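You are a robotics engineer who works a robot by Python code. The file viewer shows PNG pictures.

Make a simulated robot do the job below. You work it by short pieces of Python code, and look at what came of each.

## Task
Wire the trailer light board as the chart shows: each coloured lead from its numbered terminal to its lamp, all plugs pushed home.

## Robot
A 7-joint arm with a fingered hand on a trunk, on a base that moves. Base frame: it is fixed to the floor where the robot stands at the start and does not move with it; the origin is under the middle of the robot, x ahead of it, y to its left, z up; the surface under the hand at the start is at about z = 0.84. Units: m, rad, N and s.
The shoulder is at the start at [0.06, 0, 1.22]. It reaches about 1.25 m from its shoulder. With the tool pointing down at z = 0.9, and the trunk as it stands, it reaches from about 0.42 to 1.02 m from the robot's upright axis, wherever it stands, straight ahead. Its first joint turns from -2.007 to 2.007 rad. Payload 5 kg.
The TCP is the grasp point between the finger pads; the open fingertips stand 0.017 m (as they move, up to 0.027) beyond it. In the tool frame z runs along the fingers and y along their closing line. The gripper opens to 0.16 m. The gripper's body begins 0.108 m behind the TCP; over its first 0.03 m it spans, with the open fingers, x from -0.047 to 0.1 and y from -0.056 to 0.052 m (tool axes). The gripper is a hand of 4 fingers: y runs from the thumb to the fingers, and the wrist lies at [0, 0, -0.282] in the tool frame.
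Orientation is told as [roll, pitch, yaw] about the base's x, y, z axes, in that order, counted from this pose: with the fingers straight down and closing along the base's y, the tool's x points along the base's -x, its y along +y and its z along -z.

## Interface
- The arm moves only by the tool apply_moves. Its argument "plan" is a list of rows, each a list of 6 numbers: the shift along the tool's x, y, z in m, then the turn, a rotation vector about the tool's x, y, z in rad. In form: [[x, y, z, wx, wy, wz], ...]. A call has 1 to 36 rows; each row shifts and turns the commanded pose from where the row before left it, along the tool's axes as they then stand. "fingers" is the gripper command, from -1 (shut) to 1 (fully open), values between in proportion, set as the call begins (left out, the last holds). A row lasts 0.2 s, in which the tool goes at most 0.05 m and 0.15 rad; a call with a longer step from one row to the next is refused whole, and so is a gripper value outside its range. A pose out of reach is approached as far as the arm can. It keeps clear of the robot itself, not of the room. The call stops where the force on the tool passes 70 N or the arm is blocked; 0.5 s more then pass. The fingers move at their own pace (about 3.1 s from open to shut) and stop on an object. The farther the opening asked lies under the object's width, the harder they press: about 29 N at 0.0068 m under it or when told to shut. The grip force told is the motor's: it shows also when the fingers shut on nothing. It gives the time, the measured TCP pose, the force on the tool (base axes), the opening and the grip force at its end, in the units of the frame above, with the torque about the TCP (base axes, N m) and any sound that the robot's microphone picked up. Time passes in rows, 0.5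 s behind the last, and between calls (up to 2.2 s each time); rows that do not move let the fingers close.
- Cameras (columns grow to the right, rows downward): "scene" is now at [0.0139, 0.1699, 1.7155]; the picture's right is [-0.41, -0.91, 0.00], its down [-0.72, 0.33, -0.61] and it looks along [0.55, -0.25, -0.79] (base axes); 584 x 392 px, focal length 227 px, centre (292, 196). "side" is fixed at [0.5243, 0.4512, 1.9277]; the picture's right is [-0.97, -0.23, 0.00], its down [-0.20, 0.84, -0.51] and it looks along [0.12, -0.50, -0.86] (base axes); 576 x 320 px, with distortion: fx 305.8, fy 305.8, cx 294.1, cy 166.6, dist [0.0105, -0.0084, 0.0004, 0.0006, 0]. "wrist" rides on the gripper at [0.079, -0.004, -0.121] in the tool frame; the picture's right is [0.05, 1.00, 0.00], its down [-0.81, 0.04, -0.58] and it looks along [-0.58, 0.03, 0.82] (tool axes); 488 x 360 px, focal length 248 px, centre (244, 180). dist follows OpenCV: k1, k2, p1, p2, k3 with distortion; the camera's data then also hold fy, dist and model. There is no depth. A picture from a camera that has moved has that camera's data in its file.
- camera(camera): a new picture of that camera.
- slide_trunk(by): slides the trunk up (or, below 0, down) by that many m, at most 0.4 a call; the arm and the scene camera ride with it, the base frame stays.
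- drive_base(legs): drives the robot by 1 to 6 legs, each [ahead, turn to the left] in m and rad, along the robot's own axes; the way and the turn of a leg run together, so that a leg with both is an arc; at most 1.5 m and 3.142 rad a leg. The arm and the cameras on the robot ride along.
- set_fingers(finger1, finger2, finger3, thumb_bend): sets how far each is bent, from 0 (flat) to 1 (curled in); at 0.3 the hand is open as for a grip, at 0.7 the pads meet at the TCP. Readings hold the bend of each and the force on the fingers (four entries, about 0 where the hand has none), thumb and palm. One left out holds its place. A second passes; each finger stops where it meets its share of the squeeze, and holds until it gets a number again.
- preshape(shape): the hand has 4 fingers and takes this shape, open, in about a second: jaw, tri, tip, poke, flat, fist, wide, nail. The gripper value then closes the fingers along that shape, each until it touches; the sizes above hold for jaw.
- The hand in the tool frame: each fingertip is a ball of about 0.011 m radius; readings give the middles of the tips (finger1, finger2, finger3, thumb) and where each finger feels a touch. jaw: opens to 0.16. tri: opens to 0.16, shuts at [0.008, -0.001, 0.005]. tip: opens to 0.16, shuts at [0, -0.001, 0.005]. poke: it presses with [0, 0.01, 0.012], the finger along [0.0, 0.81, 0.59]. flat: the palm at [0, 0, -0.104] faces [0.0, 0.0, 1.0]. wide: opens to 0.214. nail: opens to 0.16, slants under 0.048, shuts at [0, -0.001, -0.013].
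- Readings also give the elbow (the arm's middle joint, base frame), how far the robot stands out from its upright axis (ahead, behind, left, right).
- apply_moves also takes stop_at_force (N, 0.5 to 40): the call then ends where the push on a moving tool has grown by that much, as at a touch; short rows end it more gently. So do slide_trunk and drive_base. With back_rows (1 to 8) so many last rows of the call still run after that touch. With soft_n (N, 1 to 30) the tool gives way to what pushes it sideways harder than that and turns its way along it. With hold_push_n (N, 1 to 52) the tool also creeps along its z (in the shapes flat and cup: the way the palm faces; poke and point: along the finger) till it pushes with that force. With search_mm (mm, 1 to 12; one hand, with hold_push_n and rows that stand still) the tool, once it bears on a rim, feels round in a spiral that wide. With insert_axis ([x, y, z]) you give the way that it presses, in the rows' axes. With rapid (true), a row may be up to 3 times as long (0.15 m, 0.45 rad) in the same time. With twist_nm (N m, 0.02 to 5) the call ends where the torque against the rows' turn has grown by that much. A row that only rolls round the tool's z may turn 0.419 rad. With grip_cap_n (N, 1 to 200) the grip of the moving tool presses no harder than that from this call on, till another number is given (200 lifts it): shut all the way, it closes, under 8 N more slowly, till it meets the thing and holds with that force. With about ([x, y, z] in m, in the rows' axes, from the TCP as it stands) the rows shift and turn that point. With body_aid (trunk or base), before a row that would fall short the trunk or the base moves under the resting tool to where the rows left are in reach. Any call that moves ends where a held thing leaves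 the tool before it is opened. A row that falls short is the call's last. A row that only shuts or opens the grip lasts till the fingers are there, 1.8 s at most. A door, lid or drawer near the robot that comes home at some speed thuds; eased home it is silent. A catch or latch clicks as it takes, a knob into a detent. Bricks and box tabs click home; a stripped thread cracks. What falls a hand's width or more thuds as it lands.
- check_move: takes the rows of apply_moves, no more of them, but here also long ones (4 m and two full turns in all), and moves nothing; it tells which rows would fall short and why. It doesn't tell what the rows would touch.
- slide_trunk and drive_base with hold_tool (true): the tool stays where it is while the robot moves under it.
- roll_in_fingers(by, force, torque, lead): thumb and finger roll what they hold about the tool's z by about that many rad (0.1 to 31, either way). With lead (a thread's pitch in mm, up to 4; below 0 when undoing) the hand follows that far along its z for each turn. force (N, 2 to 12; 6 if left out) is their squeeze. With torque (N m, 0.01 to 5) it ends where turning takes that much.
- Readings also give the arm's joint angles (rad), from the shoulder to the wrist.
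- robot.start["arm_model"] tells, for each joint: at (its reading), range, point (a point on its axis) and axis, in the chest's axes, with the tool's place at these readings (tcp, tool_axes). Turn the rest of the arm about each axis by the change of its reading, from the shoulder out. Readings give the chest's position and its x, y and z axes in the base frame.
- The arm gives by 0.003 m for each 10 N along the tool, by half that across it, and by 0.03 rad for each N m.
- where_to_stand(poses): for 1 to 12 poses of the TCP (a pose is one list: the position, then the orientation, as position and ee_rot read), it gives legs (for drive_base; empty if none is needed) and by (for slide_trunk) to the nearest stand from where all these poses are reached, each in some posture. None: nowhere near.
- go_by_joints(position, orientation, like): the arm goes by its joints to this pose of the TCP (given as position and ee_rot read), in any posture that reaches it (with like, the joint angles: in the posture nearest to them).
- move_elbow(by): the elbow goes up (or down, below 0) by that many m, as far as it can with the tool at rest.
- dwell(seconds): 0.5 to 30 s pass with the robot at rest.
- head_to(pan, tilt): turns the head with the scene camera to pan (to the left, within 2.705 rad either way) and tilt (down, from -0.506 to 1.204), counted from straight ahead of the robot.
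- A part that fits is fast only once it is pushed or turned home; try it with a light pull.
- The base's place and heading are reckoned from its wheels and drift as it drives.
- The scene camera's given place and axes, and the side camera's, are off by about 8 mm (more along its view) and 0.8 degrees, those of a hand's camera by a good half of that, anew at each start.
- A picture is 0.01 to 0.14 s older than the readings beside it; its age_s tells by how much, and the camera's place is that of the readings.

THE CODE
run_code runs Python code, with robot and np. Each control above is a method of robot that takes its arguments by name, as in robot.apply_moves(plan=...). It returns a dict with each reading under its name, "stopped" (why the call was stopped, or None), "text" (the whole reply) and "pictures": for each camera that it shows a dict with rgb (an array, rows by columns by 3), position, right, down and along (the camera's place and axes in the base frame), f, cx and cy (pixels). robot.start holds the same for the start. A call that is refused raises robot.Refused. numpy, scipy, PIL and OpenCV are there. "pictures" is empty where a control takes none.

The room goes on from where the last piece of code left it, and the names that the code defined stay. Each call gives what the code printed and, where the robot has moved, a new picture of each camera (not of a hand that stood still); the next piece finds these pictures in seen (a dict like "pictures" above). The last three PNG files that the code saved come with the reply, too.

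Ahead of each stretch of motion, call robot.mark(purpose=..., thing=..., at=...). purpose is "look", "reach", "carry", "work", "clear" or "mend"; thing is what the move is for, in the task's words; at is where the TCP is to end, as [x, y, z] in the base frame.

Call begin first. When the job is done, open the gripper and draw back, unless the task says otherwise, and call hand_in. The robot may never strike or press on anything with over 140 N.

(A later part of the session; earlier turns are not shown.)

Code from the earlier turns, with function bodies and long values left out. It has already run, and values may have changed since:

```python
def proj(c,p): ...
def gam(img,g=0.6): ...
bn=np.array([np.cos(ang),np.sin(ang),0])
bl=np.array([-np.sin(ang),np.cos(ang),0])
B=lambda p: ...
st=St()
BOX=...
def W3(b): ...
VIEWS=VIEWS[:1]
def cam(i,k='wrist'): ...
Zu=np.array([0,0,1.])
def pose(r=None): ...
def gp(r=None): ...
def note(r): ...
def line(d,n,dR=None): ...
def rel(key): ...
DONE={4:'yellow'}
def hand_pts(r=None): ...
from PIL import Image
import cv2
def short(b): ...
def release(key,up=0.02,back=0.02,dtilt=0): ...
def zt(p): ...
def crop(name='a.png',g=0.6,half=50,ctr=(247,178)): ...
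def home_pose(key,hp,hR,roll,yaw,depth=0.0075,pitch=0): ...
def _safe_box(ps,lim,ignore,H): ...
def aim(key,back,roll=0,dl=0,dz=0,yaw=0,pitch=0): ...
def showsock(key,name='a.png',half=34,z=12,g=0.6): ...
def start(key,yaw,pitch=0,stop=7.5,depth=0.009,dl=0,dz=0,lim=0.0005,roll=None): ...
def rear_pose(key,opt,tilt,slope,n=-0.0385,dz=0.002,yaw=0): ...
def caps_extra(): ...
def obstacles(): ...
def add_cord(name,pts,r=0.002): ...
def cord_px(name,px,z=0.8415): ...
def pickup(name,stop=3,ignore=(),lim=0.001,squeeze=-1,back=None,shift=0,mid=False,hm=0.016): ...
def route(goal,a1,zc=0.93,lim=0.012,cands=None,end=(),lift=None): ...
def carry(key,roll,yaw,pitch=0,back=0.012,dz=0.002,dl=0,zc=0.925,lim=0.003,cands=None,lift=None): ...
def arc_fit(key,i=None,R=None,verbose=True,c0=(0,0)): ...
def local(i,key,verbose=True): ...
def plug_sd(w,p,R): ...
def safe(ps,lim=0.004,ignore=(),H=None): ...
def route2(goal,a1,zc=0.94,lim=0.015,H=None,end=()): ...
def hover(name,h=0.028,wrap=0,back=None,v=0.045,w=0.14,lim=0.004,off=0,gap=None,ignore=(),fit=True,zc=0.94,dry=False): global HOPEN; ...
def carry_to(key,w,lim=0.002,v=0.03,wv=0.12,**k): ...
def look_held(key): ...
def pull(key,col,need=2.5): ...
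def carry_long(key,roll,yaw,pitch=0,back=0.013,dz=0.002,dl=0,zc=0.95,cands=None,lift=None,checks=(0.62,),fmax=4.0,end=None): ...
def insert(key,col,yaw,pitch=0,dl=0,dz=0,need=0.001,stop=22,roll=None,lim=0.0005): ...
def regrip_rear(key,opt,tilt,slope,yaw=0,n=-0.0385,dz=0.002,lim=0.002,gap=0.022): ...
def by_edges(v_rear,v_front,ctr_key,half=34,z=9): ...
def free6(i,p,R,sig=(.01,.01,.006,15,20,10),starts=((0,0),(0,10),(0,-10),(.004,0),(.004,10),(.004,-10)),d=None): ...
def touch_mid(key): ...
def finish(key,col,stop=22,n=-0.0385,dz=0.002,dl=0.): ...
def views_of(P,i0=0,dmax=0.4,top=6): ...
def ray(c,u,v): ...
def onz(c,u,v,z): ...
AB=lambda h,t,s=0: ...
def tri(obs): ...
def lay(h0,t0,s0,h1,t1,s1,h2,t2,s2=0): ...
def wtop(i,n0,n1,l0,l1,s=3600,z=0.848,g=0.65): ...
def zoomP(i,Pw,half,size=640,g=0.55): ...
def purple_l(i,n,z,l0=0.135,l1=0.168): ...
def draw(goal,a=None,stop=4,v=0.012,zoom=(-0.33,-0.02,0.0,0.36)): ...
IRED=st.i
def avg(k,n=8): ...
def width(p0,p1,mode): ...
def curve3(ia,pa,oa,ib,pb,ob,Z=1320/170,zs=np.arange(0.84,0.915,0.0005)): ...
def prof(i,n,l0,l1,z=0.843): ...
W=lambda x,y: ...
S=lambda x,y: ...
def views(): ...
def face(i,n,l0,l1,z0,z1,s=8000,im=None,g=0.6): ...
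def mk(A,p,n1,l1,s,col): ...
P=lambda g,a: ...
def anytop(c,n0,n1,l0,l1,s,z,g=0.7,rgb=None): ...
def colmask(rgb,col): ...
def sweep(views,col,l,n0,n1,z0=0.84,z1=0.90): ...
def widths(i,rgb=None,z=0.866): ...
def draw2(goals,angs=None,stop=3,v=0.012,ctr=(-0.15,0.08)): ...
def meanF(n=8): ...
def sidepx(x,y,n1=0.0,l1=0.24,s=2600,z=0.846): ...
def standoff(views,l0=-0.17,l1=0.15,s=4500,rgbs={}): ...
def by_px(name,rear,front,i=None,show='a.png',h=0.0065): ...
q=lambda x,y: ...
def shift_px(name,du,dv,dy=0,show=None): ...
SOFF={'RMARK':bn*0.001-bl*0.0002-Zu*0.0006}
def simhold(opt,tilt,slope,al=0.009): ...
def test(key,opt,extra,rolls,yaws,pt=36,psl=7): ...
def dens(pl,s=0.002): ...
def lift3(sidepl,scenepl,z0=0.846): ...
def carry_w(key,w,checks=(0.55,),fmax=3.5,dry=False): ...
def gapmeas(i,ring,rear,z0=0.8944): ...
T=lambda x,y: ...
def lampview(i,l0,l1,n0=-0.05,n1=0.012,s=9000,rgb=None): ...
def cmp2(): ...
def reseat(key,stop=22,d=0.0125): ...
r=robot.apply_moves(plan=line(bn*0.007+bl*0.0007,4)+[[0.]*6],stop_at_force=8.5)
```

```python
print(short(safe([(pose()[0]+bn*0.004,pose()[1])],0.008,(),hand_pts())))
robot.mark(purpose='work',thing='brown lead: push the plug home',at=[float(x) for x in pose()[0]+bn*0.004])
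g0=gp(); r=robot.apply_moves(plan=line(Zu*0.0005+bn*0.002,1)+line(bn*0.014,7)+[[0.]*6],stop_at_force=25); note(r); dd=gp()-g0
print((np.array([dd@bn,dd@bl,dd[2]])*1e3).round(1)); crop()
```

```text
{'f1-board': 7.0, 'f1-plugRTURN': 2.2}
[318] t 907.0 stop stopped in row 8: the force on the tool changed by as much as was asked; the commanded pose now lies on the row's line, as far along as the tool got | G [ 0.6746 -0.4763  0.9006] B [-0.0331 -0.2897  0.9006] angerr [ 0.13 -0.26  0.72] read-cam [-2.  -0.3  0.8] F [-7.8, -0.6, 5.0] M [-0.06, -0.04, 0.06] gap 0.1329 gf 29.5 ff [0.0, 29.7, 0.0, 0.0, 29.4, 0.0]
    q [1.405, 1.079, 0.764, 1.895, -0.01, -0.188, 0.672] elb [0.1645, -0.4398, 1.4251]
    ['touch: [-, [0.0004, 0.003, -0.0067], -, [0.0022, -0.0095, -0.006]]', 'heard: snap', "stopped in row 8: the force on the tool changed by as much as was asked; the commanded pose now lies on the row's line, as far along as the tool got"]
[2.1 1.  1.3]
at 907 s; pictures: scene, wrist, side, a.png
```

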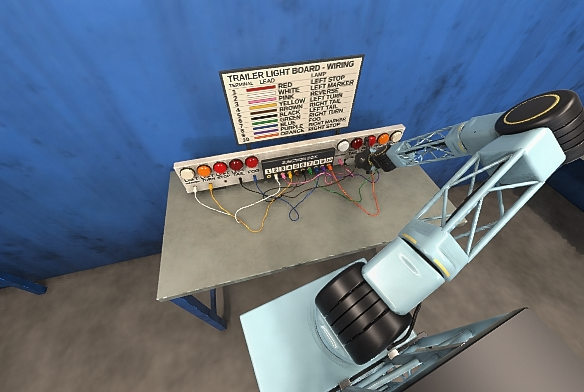

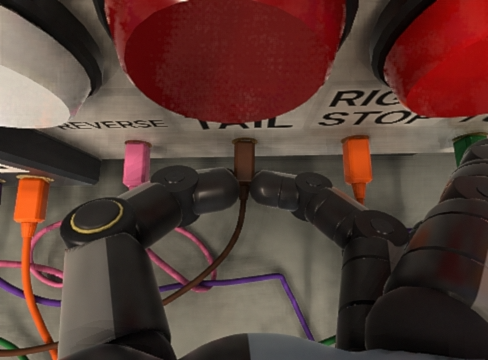

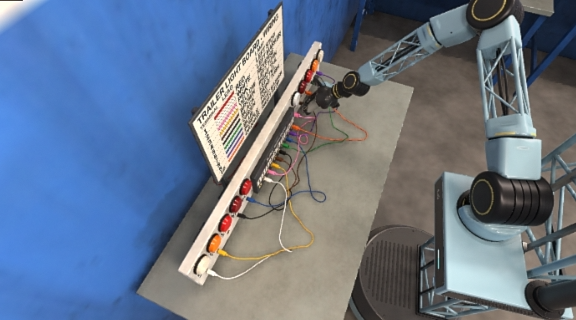

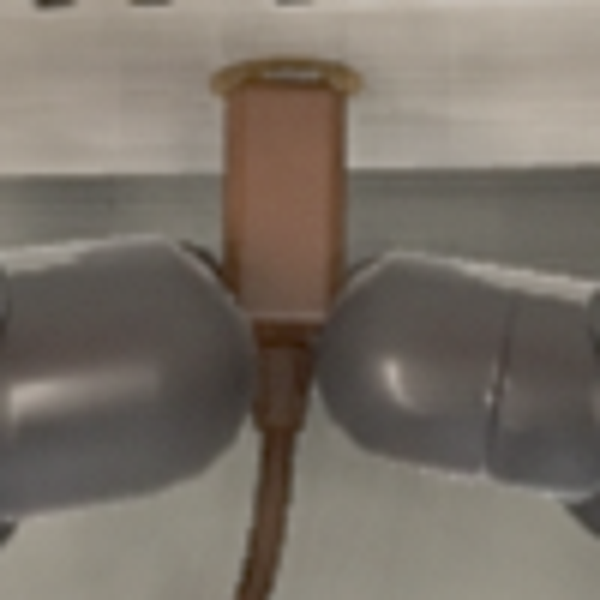

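```python
robot.mark(purpose='work',thing='brown lead: light pull',at=[float(x) for x in pose()[0]-bn*0.002])
r=robot.apply_moves(plan=line(Zu*0.0008-bn*0.004,2)+[[0.]*6]*2); note(r); print('pull',np.array(r['force'])@bn); DONE['RTAIL']='brown'
robot.mark(purpose='work',thing='brown lead: seat the plug',at=[float(x) for x in pose()[0]+bn*0.003])
g0=gp(); r=robot.apply_moves(plan=line(bn*0.0135+Zu*0.001,6)+[[0.]*6],stop_at_force=24); note(r); dd=gp()-g0
print((np.array([dd@bn,dd@bl,dd[2]])*1e3).round(1),(touch_mid('RTAIL')*1e3).round(1)); 
ims=[]
for i in (st.i-2,st.i-1,st.i):
    A=lampview(i,-0.385,-0.195,n0=-0.036,n1=0.006,s=8000); cv2.putText(A,str(i),(400,20),0,0.6,(255,255,0),2); ims.append(A)
Image.fromarray(np.vstack(ims)).save('a.png')
```

```text
[319] t 908.0 stop None | G [ 0.6741 -0.4771  0.9005] B [-0.0335 -0.2905  0.9005] angerr [ 0.23 -0.3   0.68] read-cam [-2.1  1.7 -1.1] F [1.6, -0.7, 2.8] M [-0.03, -0.05, 0.03] gap 0.1328 gf 25.6 ff [0.1, 25.3, 0.0, 0.1, 25.8, 0.0]
    q [1.407, 1.079, 0.764, 1.897, -0.01, -0.187, 0.672] elb [0.1652, -0.4432, 1.4241]
    ['mean force: [1.73, -0.32, 2.74]', 'touch: [-, [0.0022, 0.003, -0.0048], -, [0.0034, -0.0097, -0.0063]]']
pull 1.6960242766920088
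[320] t 910.0 stop stopped in row 7: the force on the tool changed by as much as was asked; the commanded pose now lies on the row's line, as far along as the tool got | G [ 0.6746 -0.4767  0.9017] B [-0.0331 -0.2901  0.9017] angerr [ 0.34 -0.07  0.97] read-cam [-0.2  0.7  1. ] F [-6.6, 1.1, 3.5] M [0.0, -0.07, 0.04] gap 0.1328 gf 30.1 ff [0.0, 29.3, 0.1, 0.0, 30.1, 0.1]
    q [1.405, 1.075, 0.764, 1.892, -0.009, -0.175, 0.672] elb [0.1654, -0.4439, 1.4249]
    ['touch: [-, [0.0008, 0.0027, -0.0059], -, [0.0023, -0.0096, -0.0067]]', "stopped in row 7: the force on the tool changed by as much as was asked; the commanded pose now lies on the row's line, as far along as the tool got"]
[0.4 0.4 1.1] [-27.7   1.1   4.5]
at 910 s; pictures: scene, wrist, side, a.png
```

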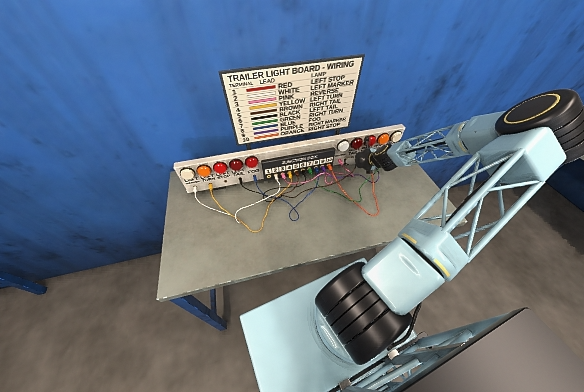

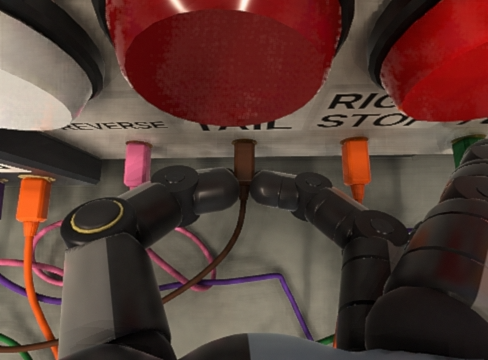

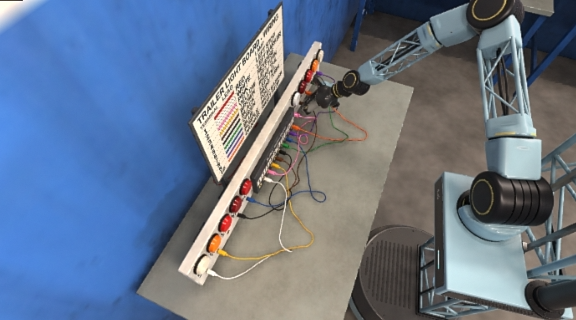

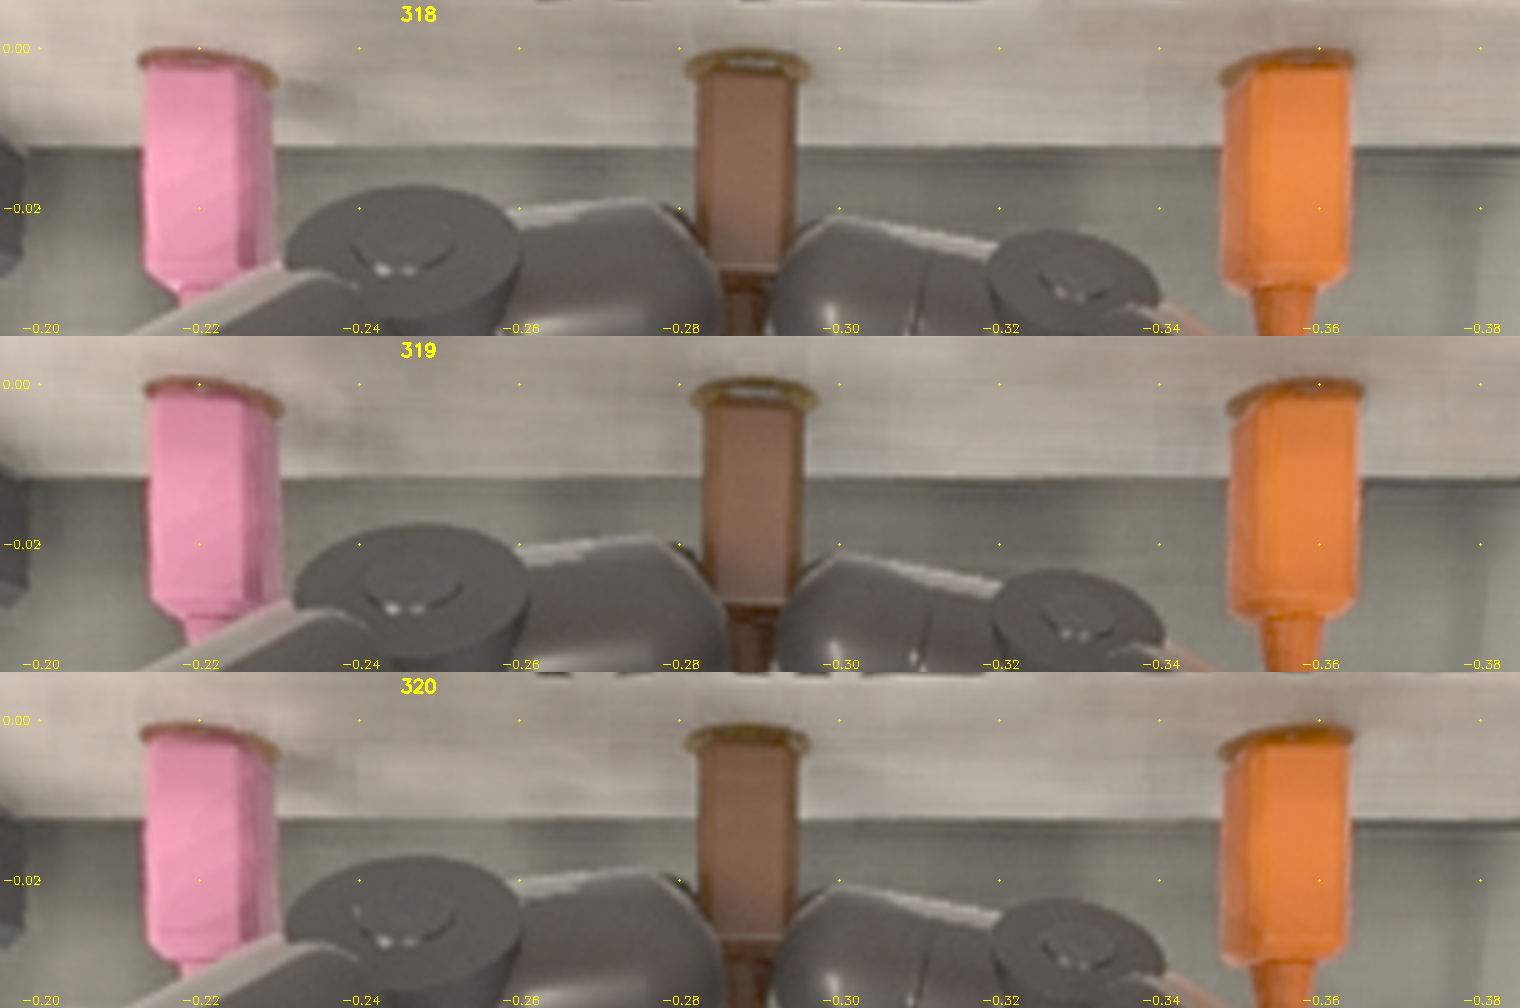

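```python
release('RTAIL'); HOPEN=hand_pts()
print(IRED)
for i in (196,197,198):
    c=cam(i); print(i,B(np.array(c['position'])).round(3),np.array(c['along']).round(2))
ims=[Image.fromarray(gam(cam(i)['rgb'],0.55)).resize((976,720),Image.BICUBIC) for i in (196,197,198)]
for im,nm in zip(ims,'abc'): im.save(nm+'.png')
```

```text
[321] t 911.8 stop None | G [ 0.6581 -0.4719  0.9207] B [-0.0502 -0.2881  0.9207] angerr [-0.09  0.21  0.07] read-cam [-1.4  0.9  1.3] F [0.8, -0.8, -0.1] M [0.02, -0.01, 0.03] gap 0.0247 gf 0.2 ff [0.0, 0.0, 0.0, 0.0, 0.0, 0.1]
    q [1.428, 1.021, 0.771, 1.951, 0.007, -0.195, 0.681] elb [0.1536, -0.4332, 1.4473]
197
196 [-0.049  0.202  1.168] [-0.17 -0.23 -0.96]
197 [-0.061  0.208  1.226] [-0.1  -0.27 -0.96]
198 [-0.104  0.204  1.263] [ 0.2  -0.32 -0.92]
at 912 s; pictures: scene, wrist, side, a.png, b.png, c.png
```

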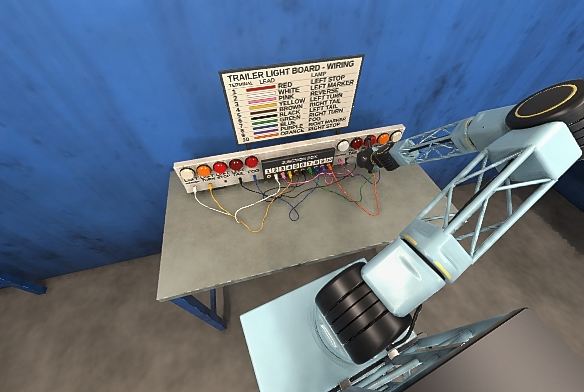

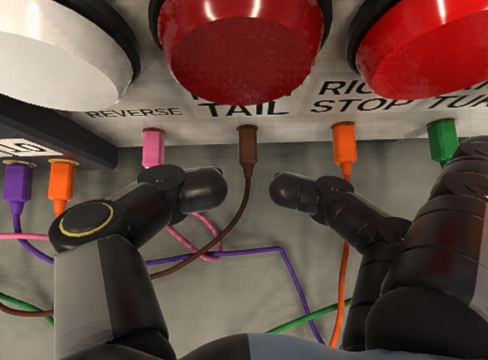

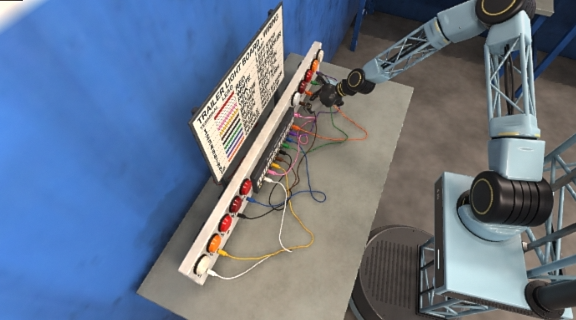

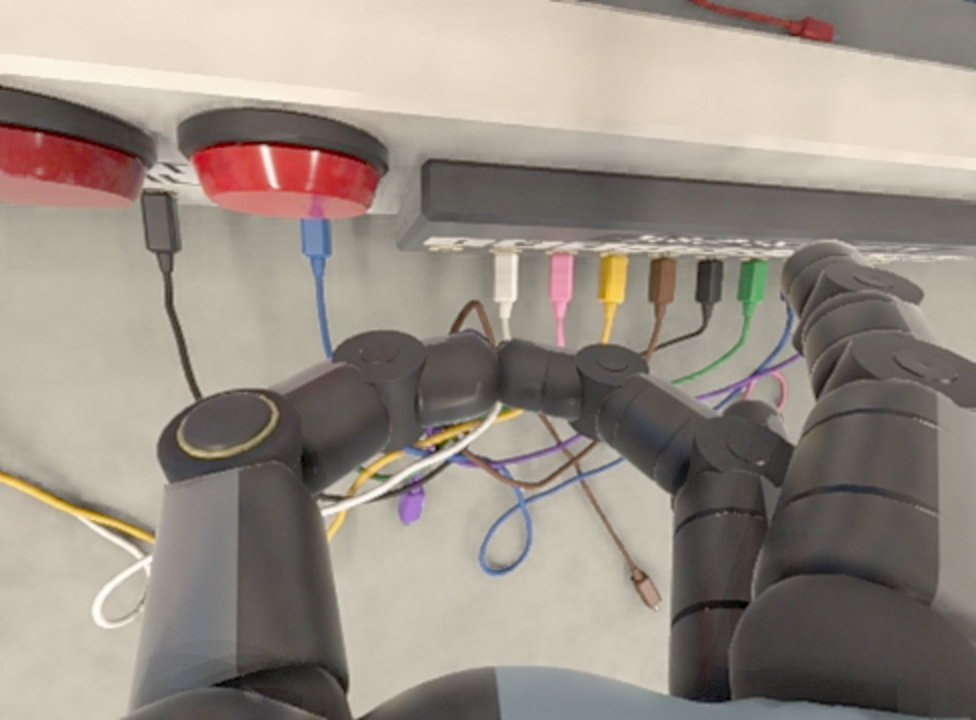

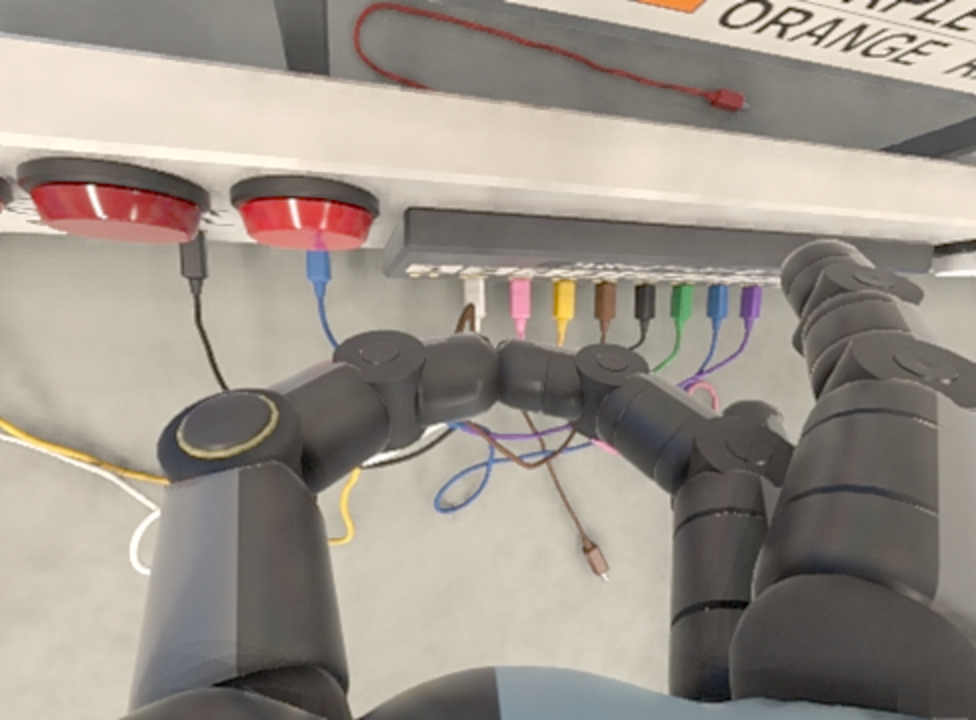

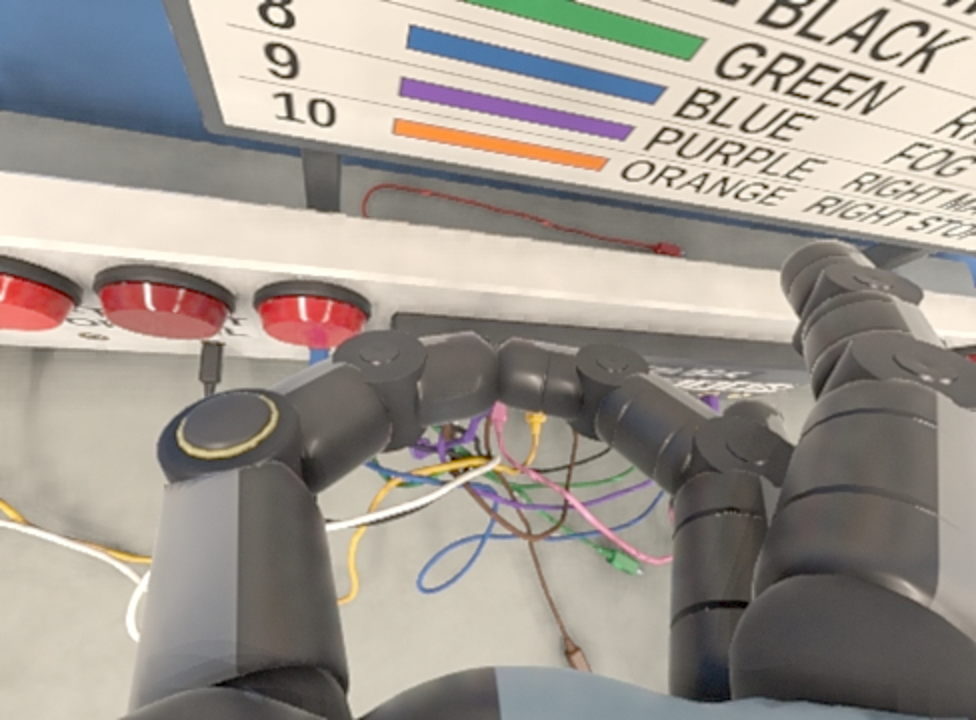

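```python
print(robot.start['arm_model'])
print(st.r['text'])
cs=avg('side',10)
Image.fromarray(gam(cs,0.7)).resize((1260,1120),Image.BICUBIC,box=(110,130,290,290)).save('a.png')
sc=avg('scene',10)
Image.fromarray(gam(sc,0.7)).resize((1280,960),Image.BICUBIC,box=(150,100,310,220)).save('b.png')
```

```text
{'at': [0.59516, 0.27157, 0.25953, 1.88234, -0.08063, 0.99746, -1.87187], 'range': [[-1.95477, 1.95477], [-0.31416, 2.70526], [-2.56563, 2.56563], [0.03491, 2.56563], [-2.86234, 2.86234], [-2.00713, 2.00713], [-3.00197, 3.00197]], 'point': [[0.06, 0.0, -0.1], [0.06, 0.0, 0.0], [0.0932, -0.0225, 0.1443], [0.2104, -0.0884, 0.4697], [0.35, -0.1354, 0.426], [0.6015, -0.2133, 0.2561], [0.6016, -0.2132, 0.1861]], 'axis': [[0.0, 0.0, -1.0], [0.5607, 0.828, 0.0], [0.2221, -0.1504, 0.9633], [0.3372, 0.9389, 0.0688], [0.8027, -0.2486, -0.542], [0.2965, 0.955, 0.0012], [0.0007, 0.0011, -1.0]], 'slides': [False, False, False, False, False, False, False], 'tcp': [0.6017, -0.213, -0.0256], 'tool_axes': [[-1.0, 0.0, -0.0007], [0.0, 1.0, 0.0011], [0.0007, 0.0011, -1.0]]}
t: 911.8
position: [0.6653, -0.4742, 0.913]
ee_rot: [-0.098, 0.792, 2.85]
force: [0.8, -0.8, -0.1]
moment: [0.02, -0.01, 0.03]
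finger_gap: 0.0247
grasp_force: 0.2
shape: nail
bend: [0.02, 0.7, 0.02, 0.54]
finger forces: [0.0, 0.0, 0.0, 0.0, 0.0, 0.1]
fingertips: [[0.0296, 0.123, -0.0128], [0.0001, 0.0222, -0.0122], [-0.03, 0.1219, -0.0127], [-0.0001, -0.0243, -0.0149]]
joint angles: [1.428, 1.021, 0.771, 1.951, 0.007, -0.195, 0.681]
elbow: [0.1536, -0.4332, 1.4473]
joints allow a turn about the tool's z of: [4.014, -6.283]
trunk travel left (down, up): [-0.57, 0.42]
robot x, y, heading: [0.0025, 0.0032, 0.003]
stands out: [0.687, 0.31, 0.35, 0.616]
chest position: [-0.0004, 0.0004, 1.2145]
chest axes: [[1.0, 0.0, 0.0], [0.0, 1.0, 0.0001], [0.0, -0.0001, 1.0]]
head pan, tilt: [-0.424, 0.916]
at 912 s; pictures: a.png, b.png
```

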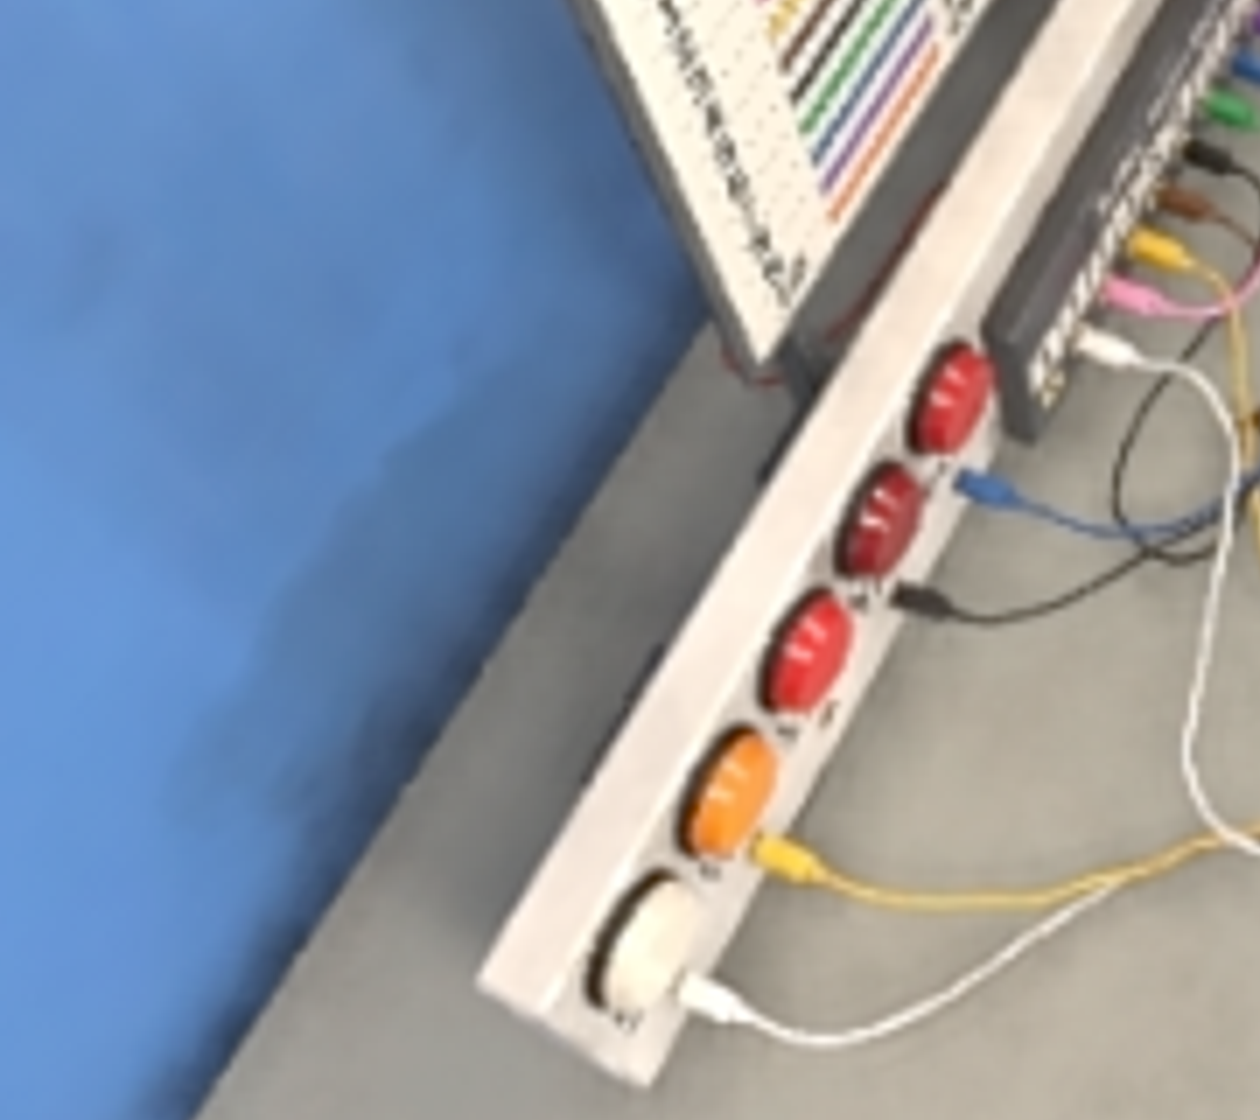

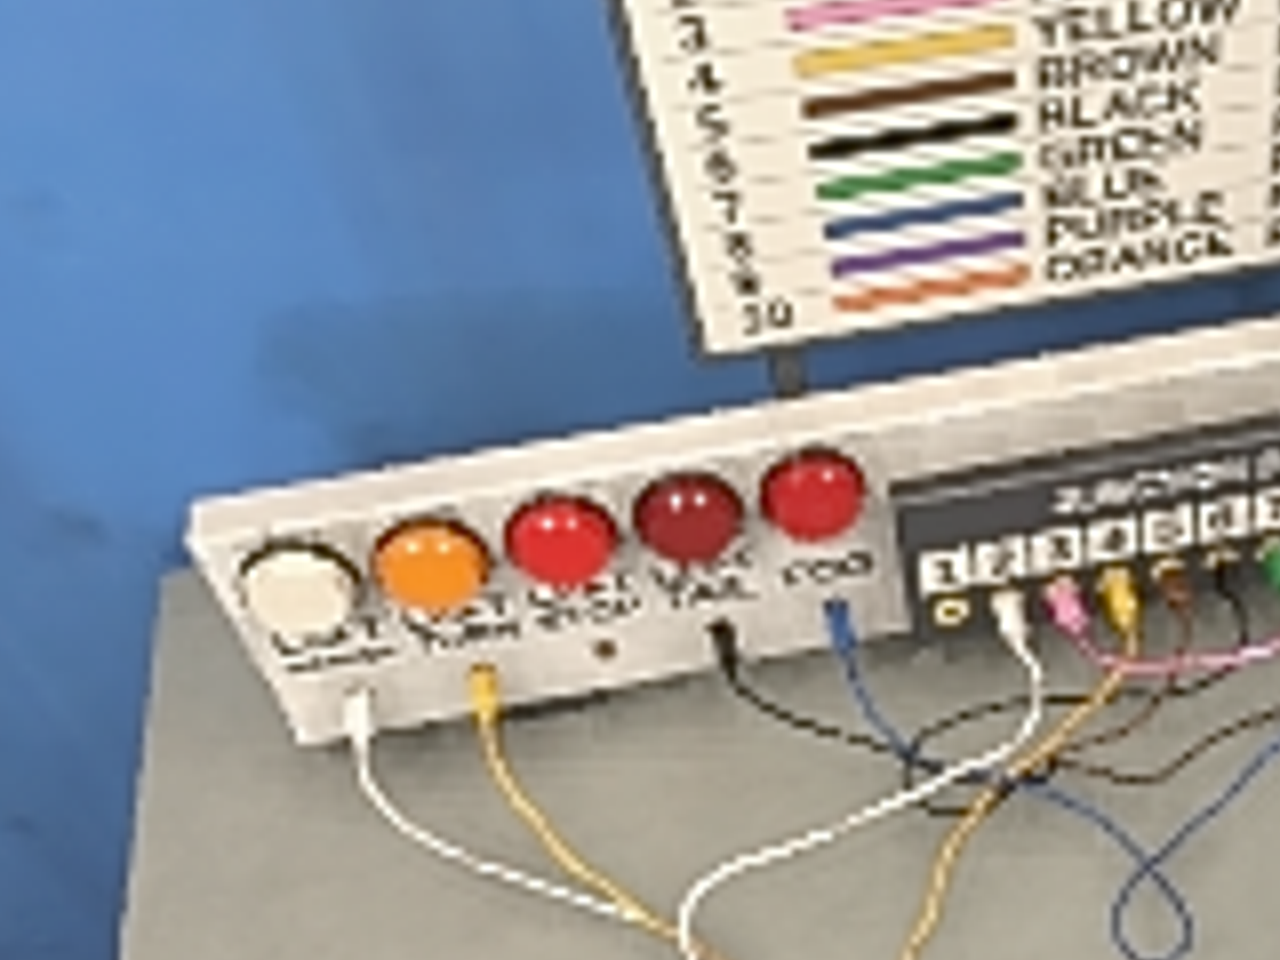

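```python
print(BOX)
A=anytop(cam(st.i,'side'),0.06,0.24,-0.05,0.68,2100,0.842,g=0.55,rgb=cs)
Bm=anytop(cam(197),0.06,0.24,-0.25,0.48,2100,0.842,g=0.5)
C=anytop(cam(198),0.06,0.24,-0.25,0.48,2100,0.842,g=0.5)
w=min(A.shape[1],Bm.shape[1]); Image.fromarray(np.vstack([A[:,:w],Bm[:,:w],C[:,:w]])).save('a.png')
```

```text
{'board': ([0, -0.545, 0.859], [0.032, 0.545, 1.028]), 'jbox': ([-0.022, -0.177, 0.87], [0, 0.177, 0.988]), 'lampsL': ([-0.021, 0.19, 0.963], [0, 0.532, 1.024]), 'lampsR': ([-0.021, -0.532, 0.963], [0, -0.19, 1.024]), 'chart': ([0.055, -0.272, 1.03], [0.075, 0.272, 1.365]), 'postL': ([0.065, 0.195, 0.82], [0.095, 0.235, 1.33]), 'postR': ([0.065, -0.235, 0.82], [0.095, -0.195, 1.33]), 'wall': ([0.2, -3, 0], [1, 3, 3]), 'table': ([-0.462, -0.652, 0.79], [0.2, 0.652, 0.84])}
at 912 s; pictures: a.png
```

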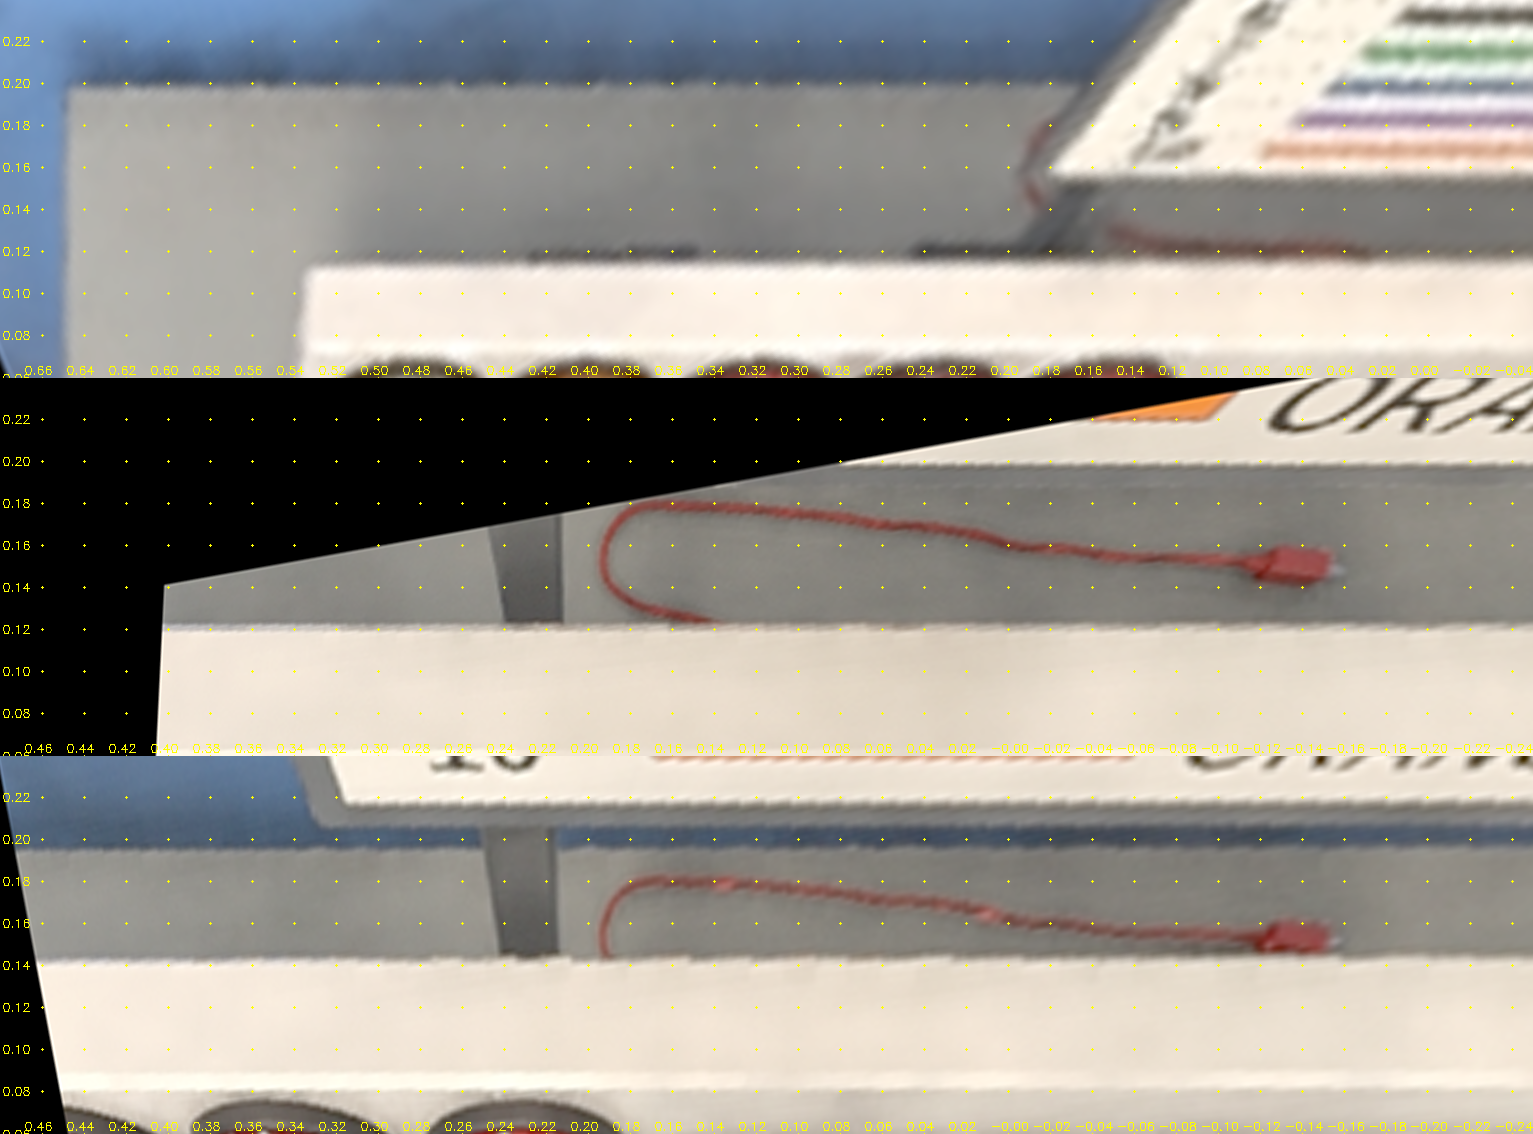

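```python
A=anytop(cam(st.i,'scene'),-0.1,0.6,-2.6,1.8,340,0.0,g=0.7,rgb=sc)
def floorview(c,rgb,n0,n1,l0,l1,s):
    L,N=np.meshgrid(np.arange(l1,l0,-1/s),np.arange(n1,n0,-1/s)); Pw=W3([0,0,0])+N[...,None]*bn+L[...,None]*bl
    uv=proj(c,Pw.reshape(-1,3)).reshape(*N.shape,2).astype(np.float32); im=cv2.remap(gam(rgb,0.6),uv[...,0],uv[...,1],cv2.INTER_CUBIC)
    for n in np.arange(np.ceil(n0*10)/10,n1,0.1):
        y=int((n1-n)*s); cv2.putText(im,f'{n:.1f}',(2,y+4),0,0.4,(255,255,0),1)
        for x in range(30,im.shape[1],20): cv2.circle(im,(x,y),1,(255,255,0),-1)
    return im
ims=[floorview(cam(st.i,'scene'),sc,-0.05,0.5,0.5,1.9,1000),floorview(cam(st.i,'scene'),sc,-0.05,0.5,-3.0,-1.6,1000),floorview(cam(st.i,'side'),cs,-0.05,0.5,-3.0,-1.6,1000)]
Image.fromarray(np.vstack([i[:,:1399] for i in ims])).save('a.png')
```

```text
at 912 s; pictures: a.png
```

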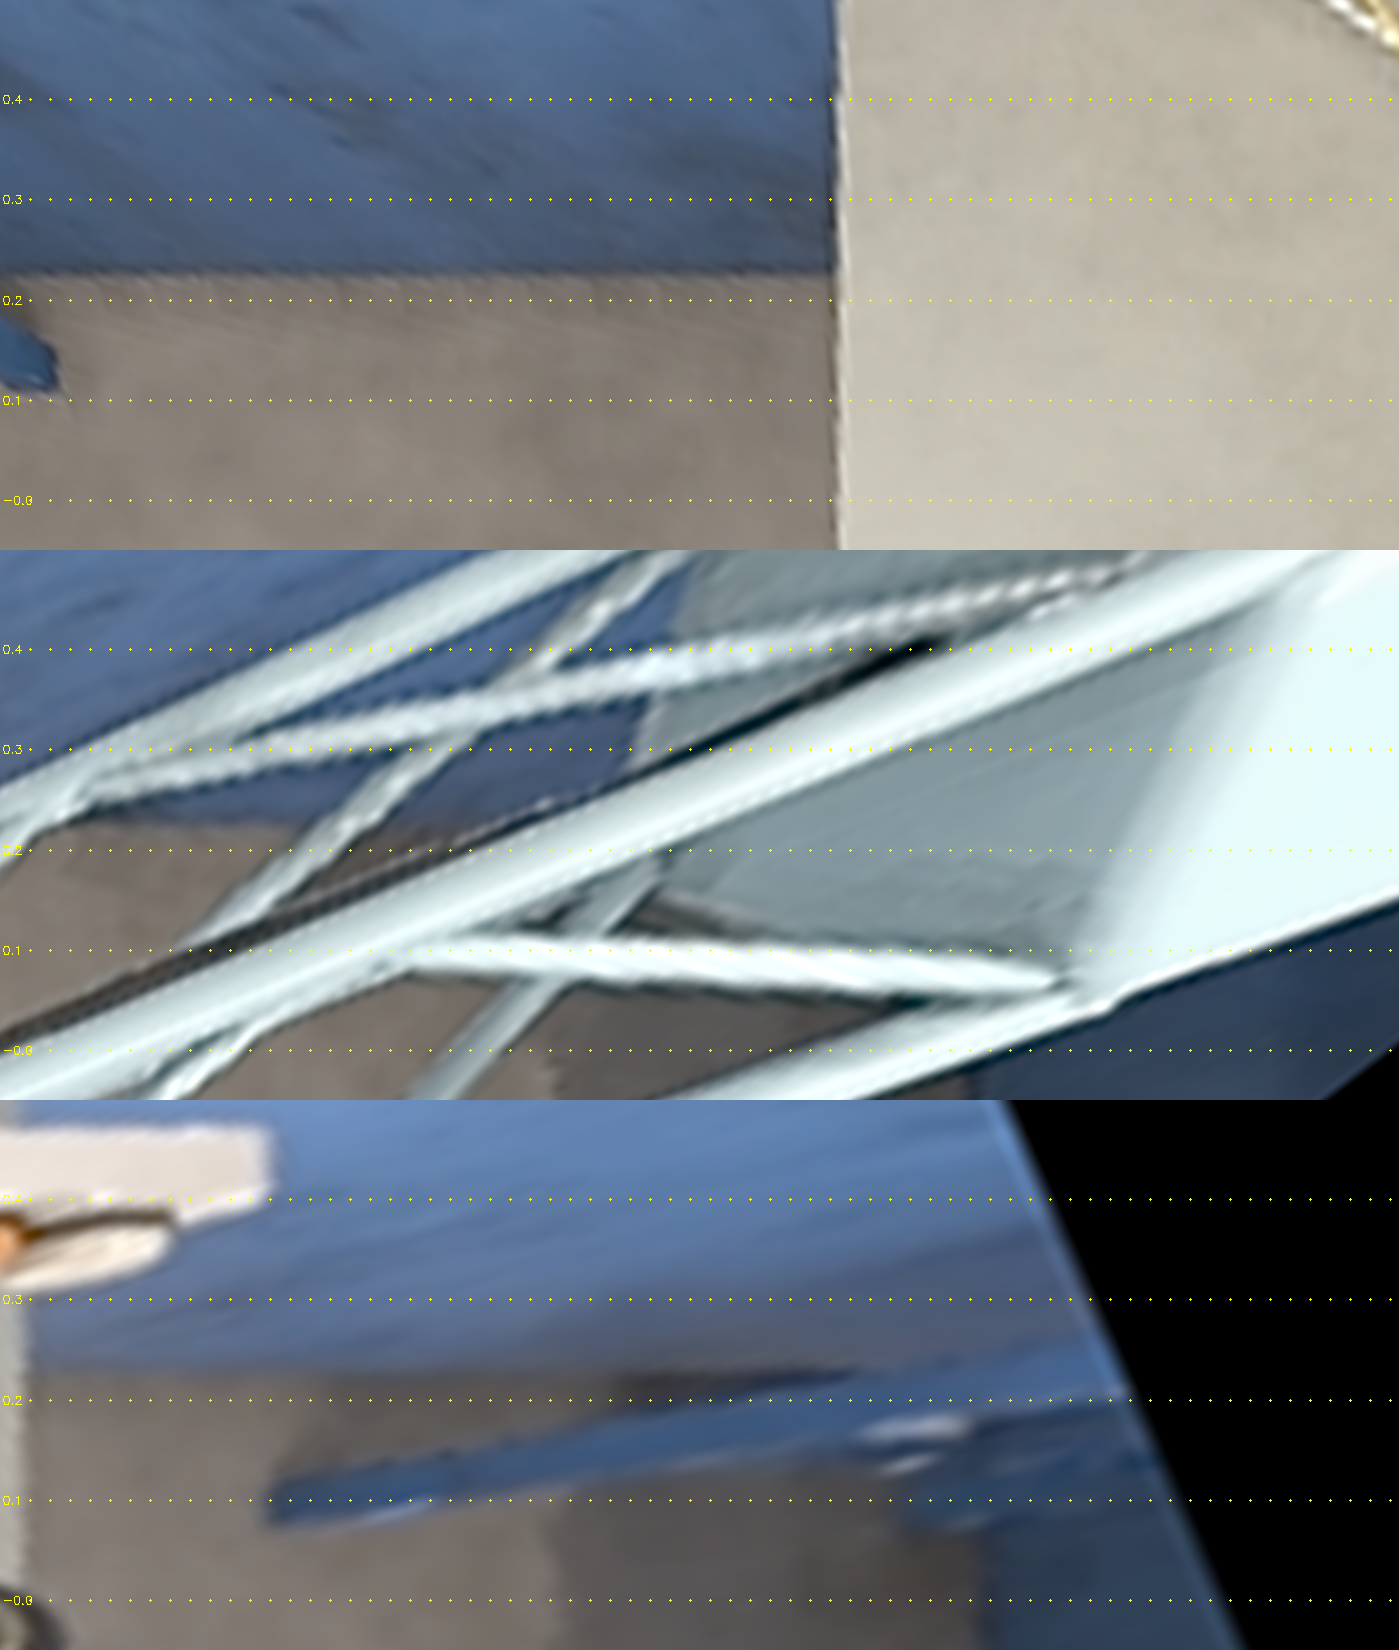

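```python
print(VIEWS[200].keys(), len(VIEWS)); print(B(np.zeros(3)),B(np.array([0.06,0,1.22])))
for i,v in enumerate(VIEWS):
    r=v.get('r') or v
    try: t=np.array(r['fingertips'])
    except Exception: continue
    if r.get('shape')=='nail' and t[1][1]-t[3][1]<0.0345 and not (0.0262<t[1][1]-t[3][1]<0.031):
        print(i,r['t'],B(np.array(r['position'])).round(4),np.round(r['ee_rot'],2),round(t[1][1]-t[3][1],4),t[1][2],t[3][2],r['bend'],r['force'],r['grasp_force'],r.get('touch'))
```

```text
dict_keys(['P', 'r']) 322
[-0.7791  0.0645  0.    ] [-0.72    0.0747  1.22  ]
65 126.7 [-0.0616  0.4143  0.8458] [ 0.15  0.58 -3.05] 0.0315 -0.0131 -0.0144 [0.21, 0.74, 0.11, 0.58] [-0.2, -1.1, 3.8] 9.6 [None, [-0.0019, 0.0042, -0.0106], [-0.0354, 0.1126, 0.0009], [-0.0007, -0.0085, -0.0111]]
174 456.7 [-0.1023  0.0987  0.8965] [ 0.32  0.57 -2.92] 0.0168 -0.0108 -0.0134 [0.25, 0.75, 0.27, 0.83] [0.0, 0.2, -0.1] 29.3 None
175 462.1 [-0.2239 -0.1726  0.9208] [ 0.07  0.35 -2.01] 0.0164 -0.0108 -0.0138 [0.27, 0.75, 0.27, 0.84] [0.9, 0.7, -0.9] 28.8 None
176 471.8 [-0.1656 -0.0048  1.1742] [ 0.07  0.17 -2.7 ] 0.0164 -0.0108 -0.0138 [0.27, 0.75, 0.27, 0.84] [0.5, 0.5, -1.9] 28.7 None
177 492.5 [-0.3439  0.257   0.8953] [0.07 0.44 2.19] 0.0164 -0.0108 -0.0138 [0.27, 0.75, 0.27, 0.84] [0.0, -0.9, 0.3] 28.8 None
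195 543.7 [-0.0766  0.1618  0.9399] [0.25 0.41 3.05] 0.0173 -0.0093 -0.0122 [0.27, 0.75, 0.27, 0.83] [0.2, -0.1, -0.8] 28.8 None
196 547.8 [-0.0682  0.1593  1.0149] [0.27 0.48 3.06] 0.0173 -0.0093 -0.0122 [0.27, 0.75, 0.27, 0.83] [-0.1, 0.3, -1.5] 28.7 None
197 550.8 [-0.0693  0.1606  1.0749] [0.32 0.54 3.09] 0.0173 -0.0093 -0.0122 [0.27, 0.75, 0.27, 0.83] [-0.1, 0.1, -2.0] 29.3 None
198 553.6 [-0.0637  0.1568  1.1177] [ 0.39  0.85 -3.07] 0.0173 -0.0093 -0.0122 [0.27, 0.75, 0.27, 0.83] [-0.7, -0.3, -2.5] 28.9 None
199 558.7 [-0.0708  0.1565  0.8759] [0.29 0.4  3.06] 0.0173 -0.0093 -0.0122 [0.27, 0.75, 0.27, 0.83] [-0.8, 0.6, 1.2] 29.1 None
202 566.1 [-0.1298  0.1774  0.8865] [0.17 0.38 1.78] 0.0327 -0.0118 -0.0148 [0.01, 0.72, 0.02, 0.58] [-0.5, 0.5, 0.3] 0.0 None
203 568.0 [-0.1305  0.1751  0.859 ] [0.17 0.38 1.78] 0.0337 -0.0115 -0.0148 [0.01, 0.72, 0.01, 0.58] [0.0, -0.3, 0.3] 0.0 None
204 570.4 [-0.1308  0.1752  0.8849] [0.17 0.38 1.78] 0.0179 -0.0102 -0.0132 [0.24, 0.75, 0.24, 0.84] [0.5, 0.1, 0.1] 29.2 None
205 576.8 [-0.1237  0.1742  1.0318] [0.27 0.82 2.15] 0.0179 -0.0102 -0.0132 [0.27, 0.75, 0.27, 0.84] [0.2, 0.4, -1.0] 28.9 None
206 578.8 [-0.1206  0.1906  1.0476] [0.14 0.25 2.29] 0.0179 -0.0102 -0.0132 [0.27, 0.75, 0.27, 0.84] [0.7, -0.1, -2.2] 28.8 None
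207 581.5 [-0.1403  0.1847  1.0901] [0.15 0.21 2.29] 0.0179 -0.0102 -0.0132 [0.27, 0.75, 0.27, 0.84] [0.1, -0.5, -1.2] 29.3 None
208 583.9 [-0.1508  0.1864  1.1342] [0.14 0.21 2.29] 0.0179 -0.0102 -0.0132 [0.27, 0.75, 0.27, 0.84] [-0.8, -0.1, -1.5] 29.2 None
209 587.1 [-0.0503  0.1696  1.0172] [0.22 0.29 2.88] 0.0179 -0.0102 -0.0132 [0.27, 0.75, 0.27, 0.84] [-0.4, 0.1, -0.1] 28.4 None
210 593.6 [-0.0696  0.2473  0.9064] [0.28 0.36 2.88] 0.0179 -0.0102 -0.0132 [0.27, 0.75, 0.27, 0.84] [-0.5, -0.5, -0.7] 29.0 None
221 619.5 [-0.1568  0.0965  0.8797] [0.15 0.14 1.79] 0.0147 -0.0123 -0.0147 [0.26, 0.77, 0.26, 0.86] [-0.1, 1.0, 0.2] 28.6 None
222 636.3 [-0.1419  0.0862  0.8538] [0.11 0.19 1.9 ] 0.0329 -0.012 -0.0129 [0.02, 0.73, 0.02, 0.59] [-0.2, -0.7, 2.0] 0.1 None
223 637.6 [-0.1409  0.0872  0.8462] [0.08 0.11 1.89] 0.0321 -0.012 -0.0143 [0.02, 0.73, 0.02, 0.58] [0.2, 0.1, 2.3] 0.0 None
224 640.4 [-0.1514  0.0795  0.8817] [0.15 0.14 1.83] 0.0163 -0.0134 -0.0149 [0.27, 0.76, 0.25, 0.87] [0.7, -0.1, 0.0] 29.4 None
225 646.4 [-0.2254 -0.0028  0.9575] [0.18 0.21 1.83] 0.0163 -0.0134 -0.0149 [0.27, 0.76, 0.27, 0.87] [1.3, 0.0, -0.7] 29.0 None
226 651.6 [-0.227  -0.1012  1.0227] [0.22 0.24 1.86] 0.0163 -0.0134 -0.0149 [0.27, 0.76, 0.27, 0.86] [1.4, 0.5, -0.5] 28.9 None
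227 657.9 [-0.1953 -0.2068  1.0358] [0.22 0.24 1.8 ] 0.0163 -0.0134 -0.0149 [0.27, 0.76, 0.27, 0.86] [0.6, 1.2, -1.5] 28.8 None
228 661.9 [-0.1647 -0.2692  1.0089] [0.22 0.24 1.71] 0.0163 -0.0134 -0.0149 [0.27, 0.76, 0.27, 0.86] [0.7, 1.8, -1.9] 28.8 None
229 665.1 [-0.1545 -0.2751  0.8717] [0.23 0.24 1.67] 0.0163 -0.0134 -0.0149 [0.27, 0.76, 0.27, 0.86] [-0.3, 0.2, -0.7] 28.7 None
233 675.3 [-0.1802 -0.0262  0.9241] [0.13 0.1  1.58] 0.019 -0.0131 -0.015 [0.18, 0.76, 0.27, 0.86] [-0.6, 0.9, -1.1] 29.3 None
234 682.5 [-0.2199 -0.0829  1.0647] [0.22 0.28 1.64] 0.019 -0.0131 -0.015 [0.18, 0.76, 0.27, 0.86] [0.3, 1.1, -0.1] 28.9 None
235 687.2 [-0.0722 -0.5156  1.048 ] [0.22 0.34 2.5 ] 0.0147 -0.0135 -0.0148 [0.18, 0.76, 0.27, 0.86] [-0.3, -0.1, -0.7] 29.2 None
236 691.8 [-0.1062 -0.3581  0.8768] [0.27 0.49 2.23] 0.0147 -0.0135 -0.0148 [0.19, 0.76, 0.27, 0.86] [0.1, -0.8, 0.3] 28.8 None
at 912 s; pictures: none, as the robot has not moved
```

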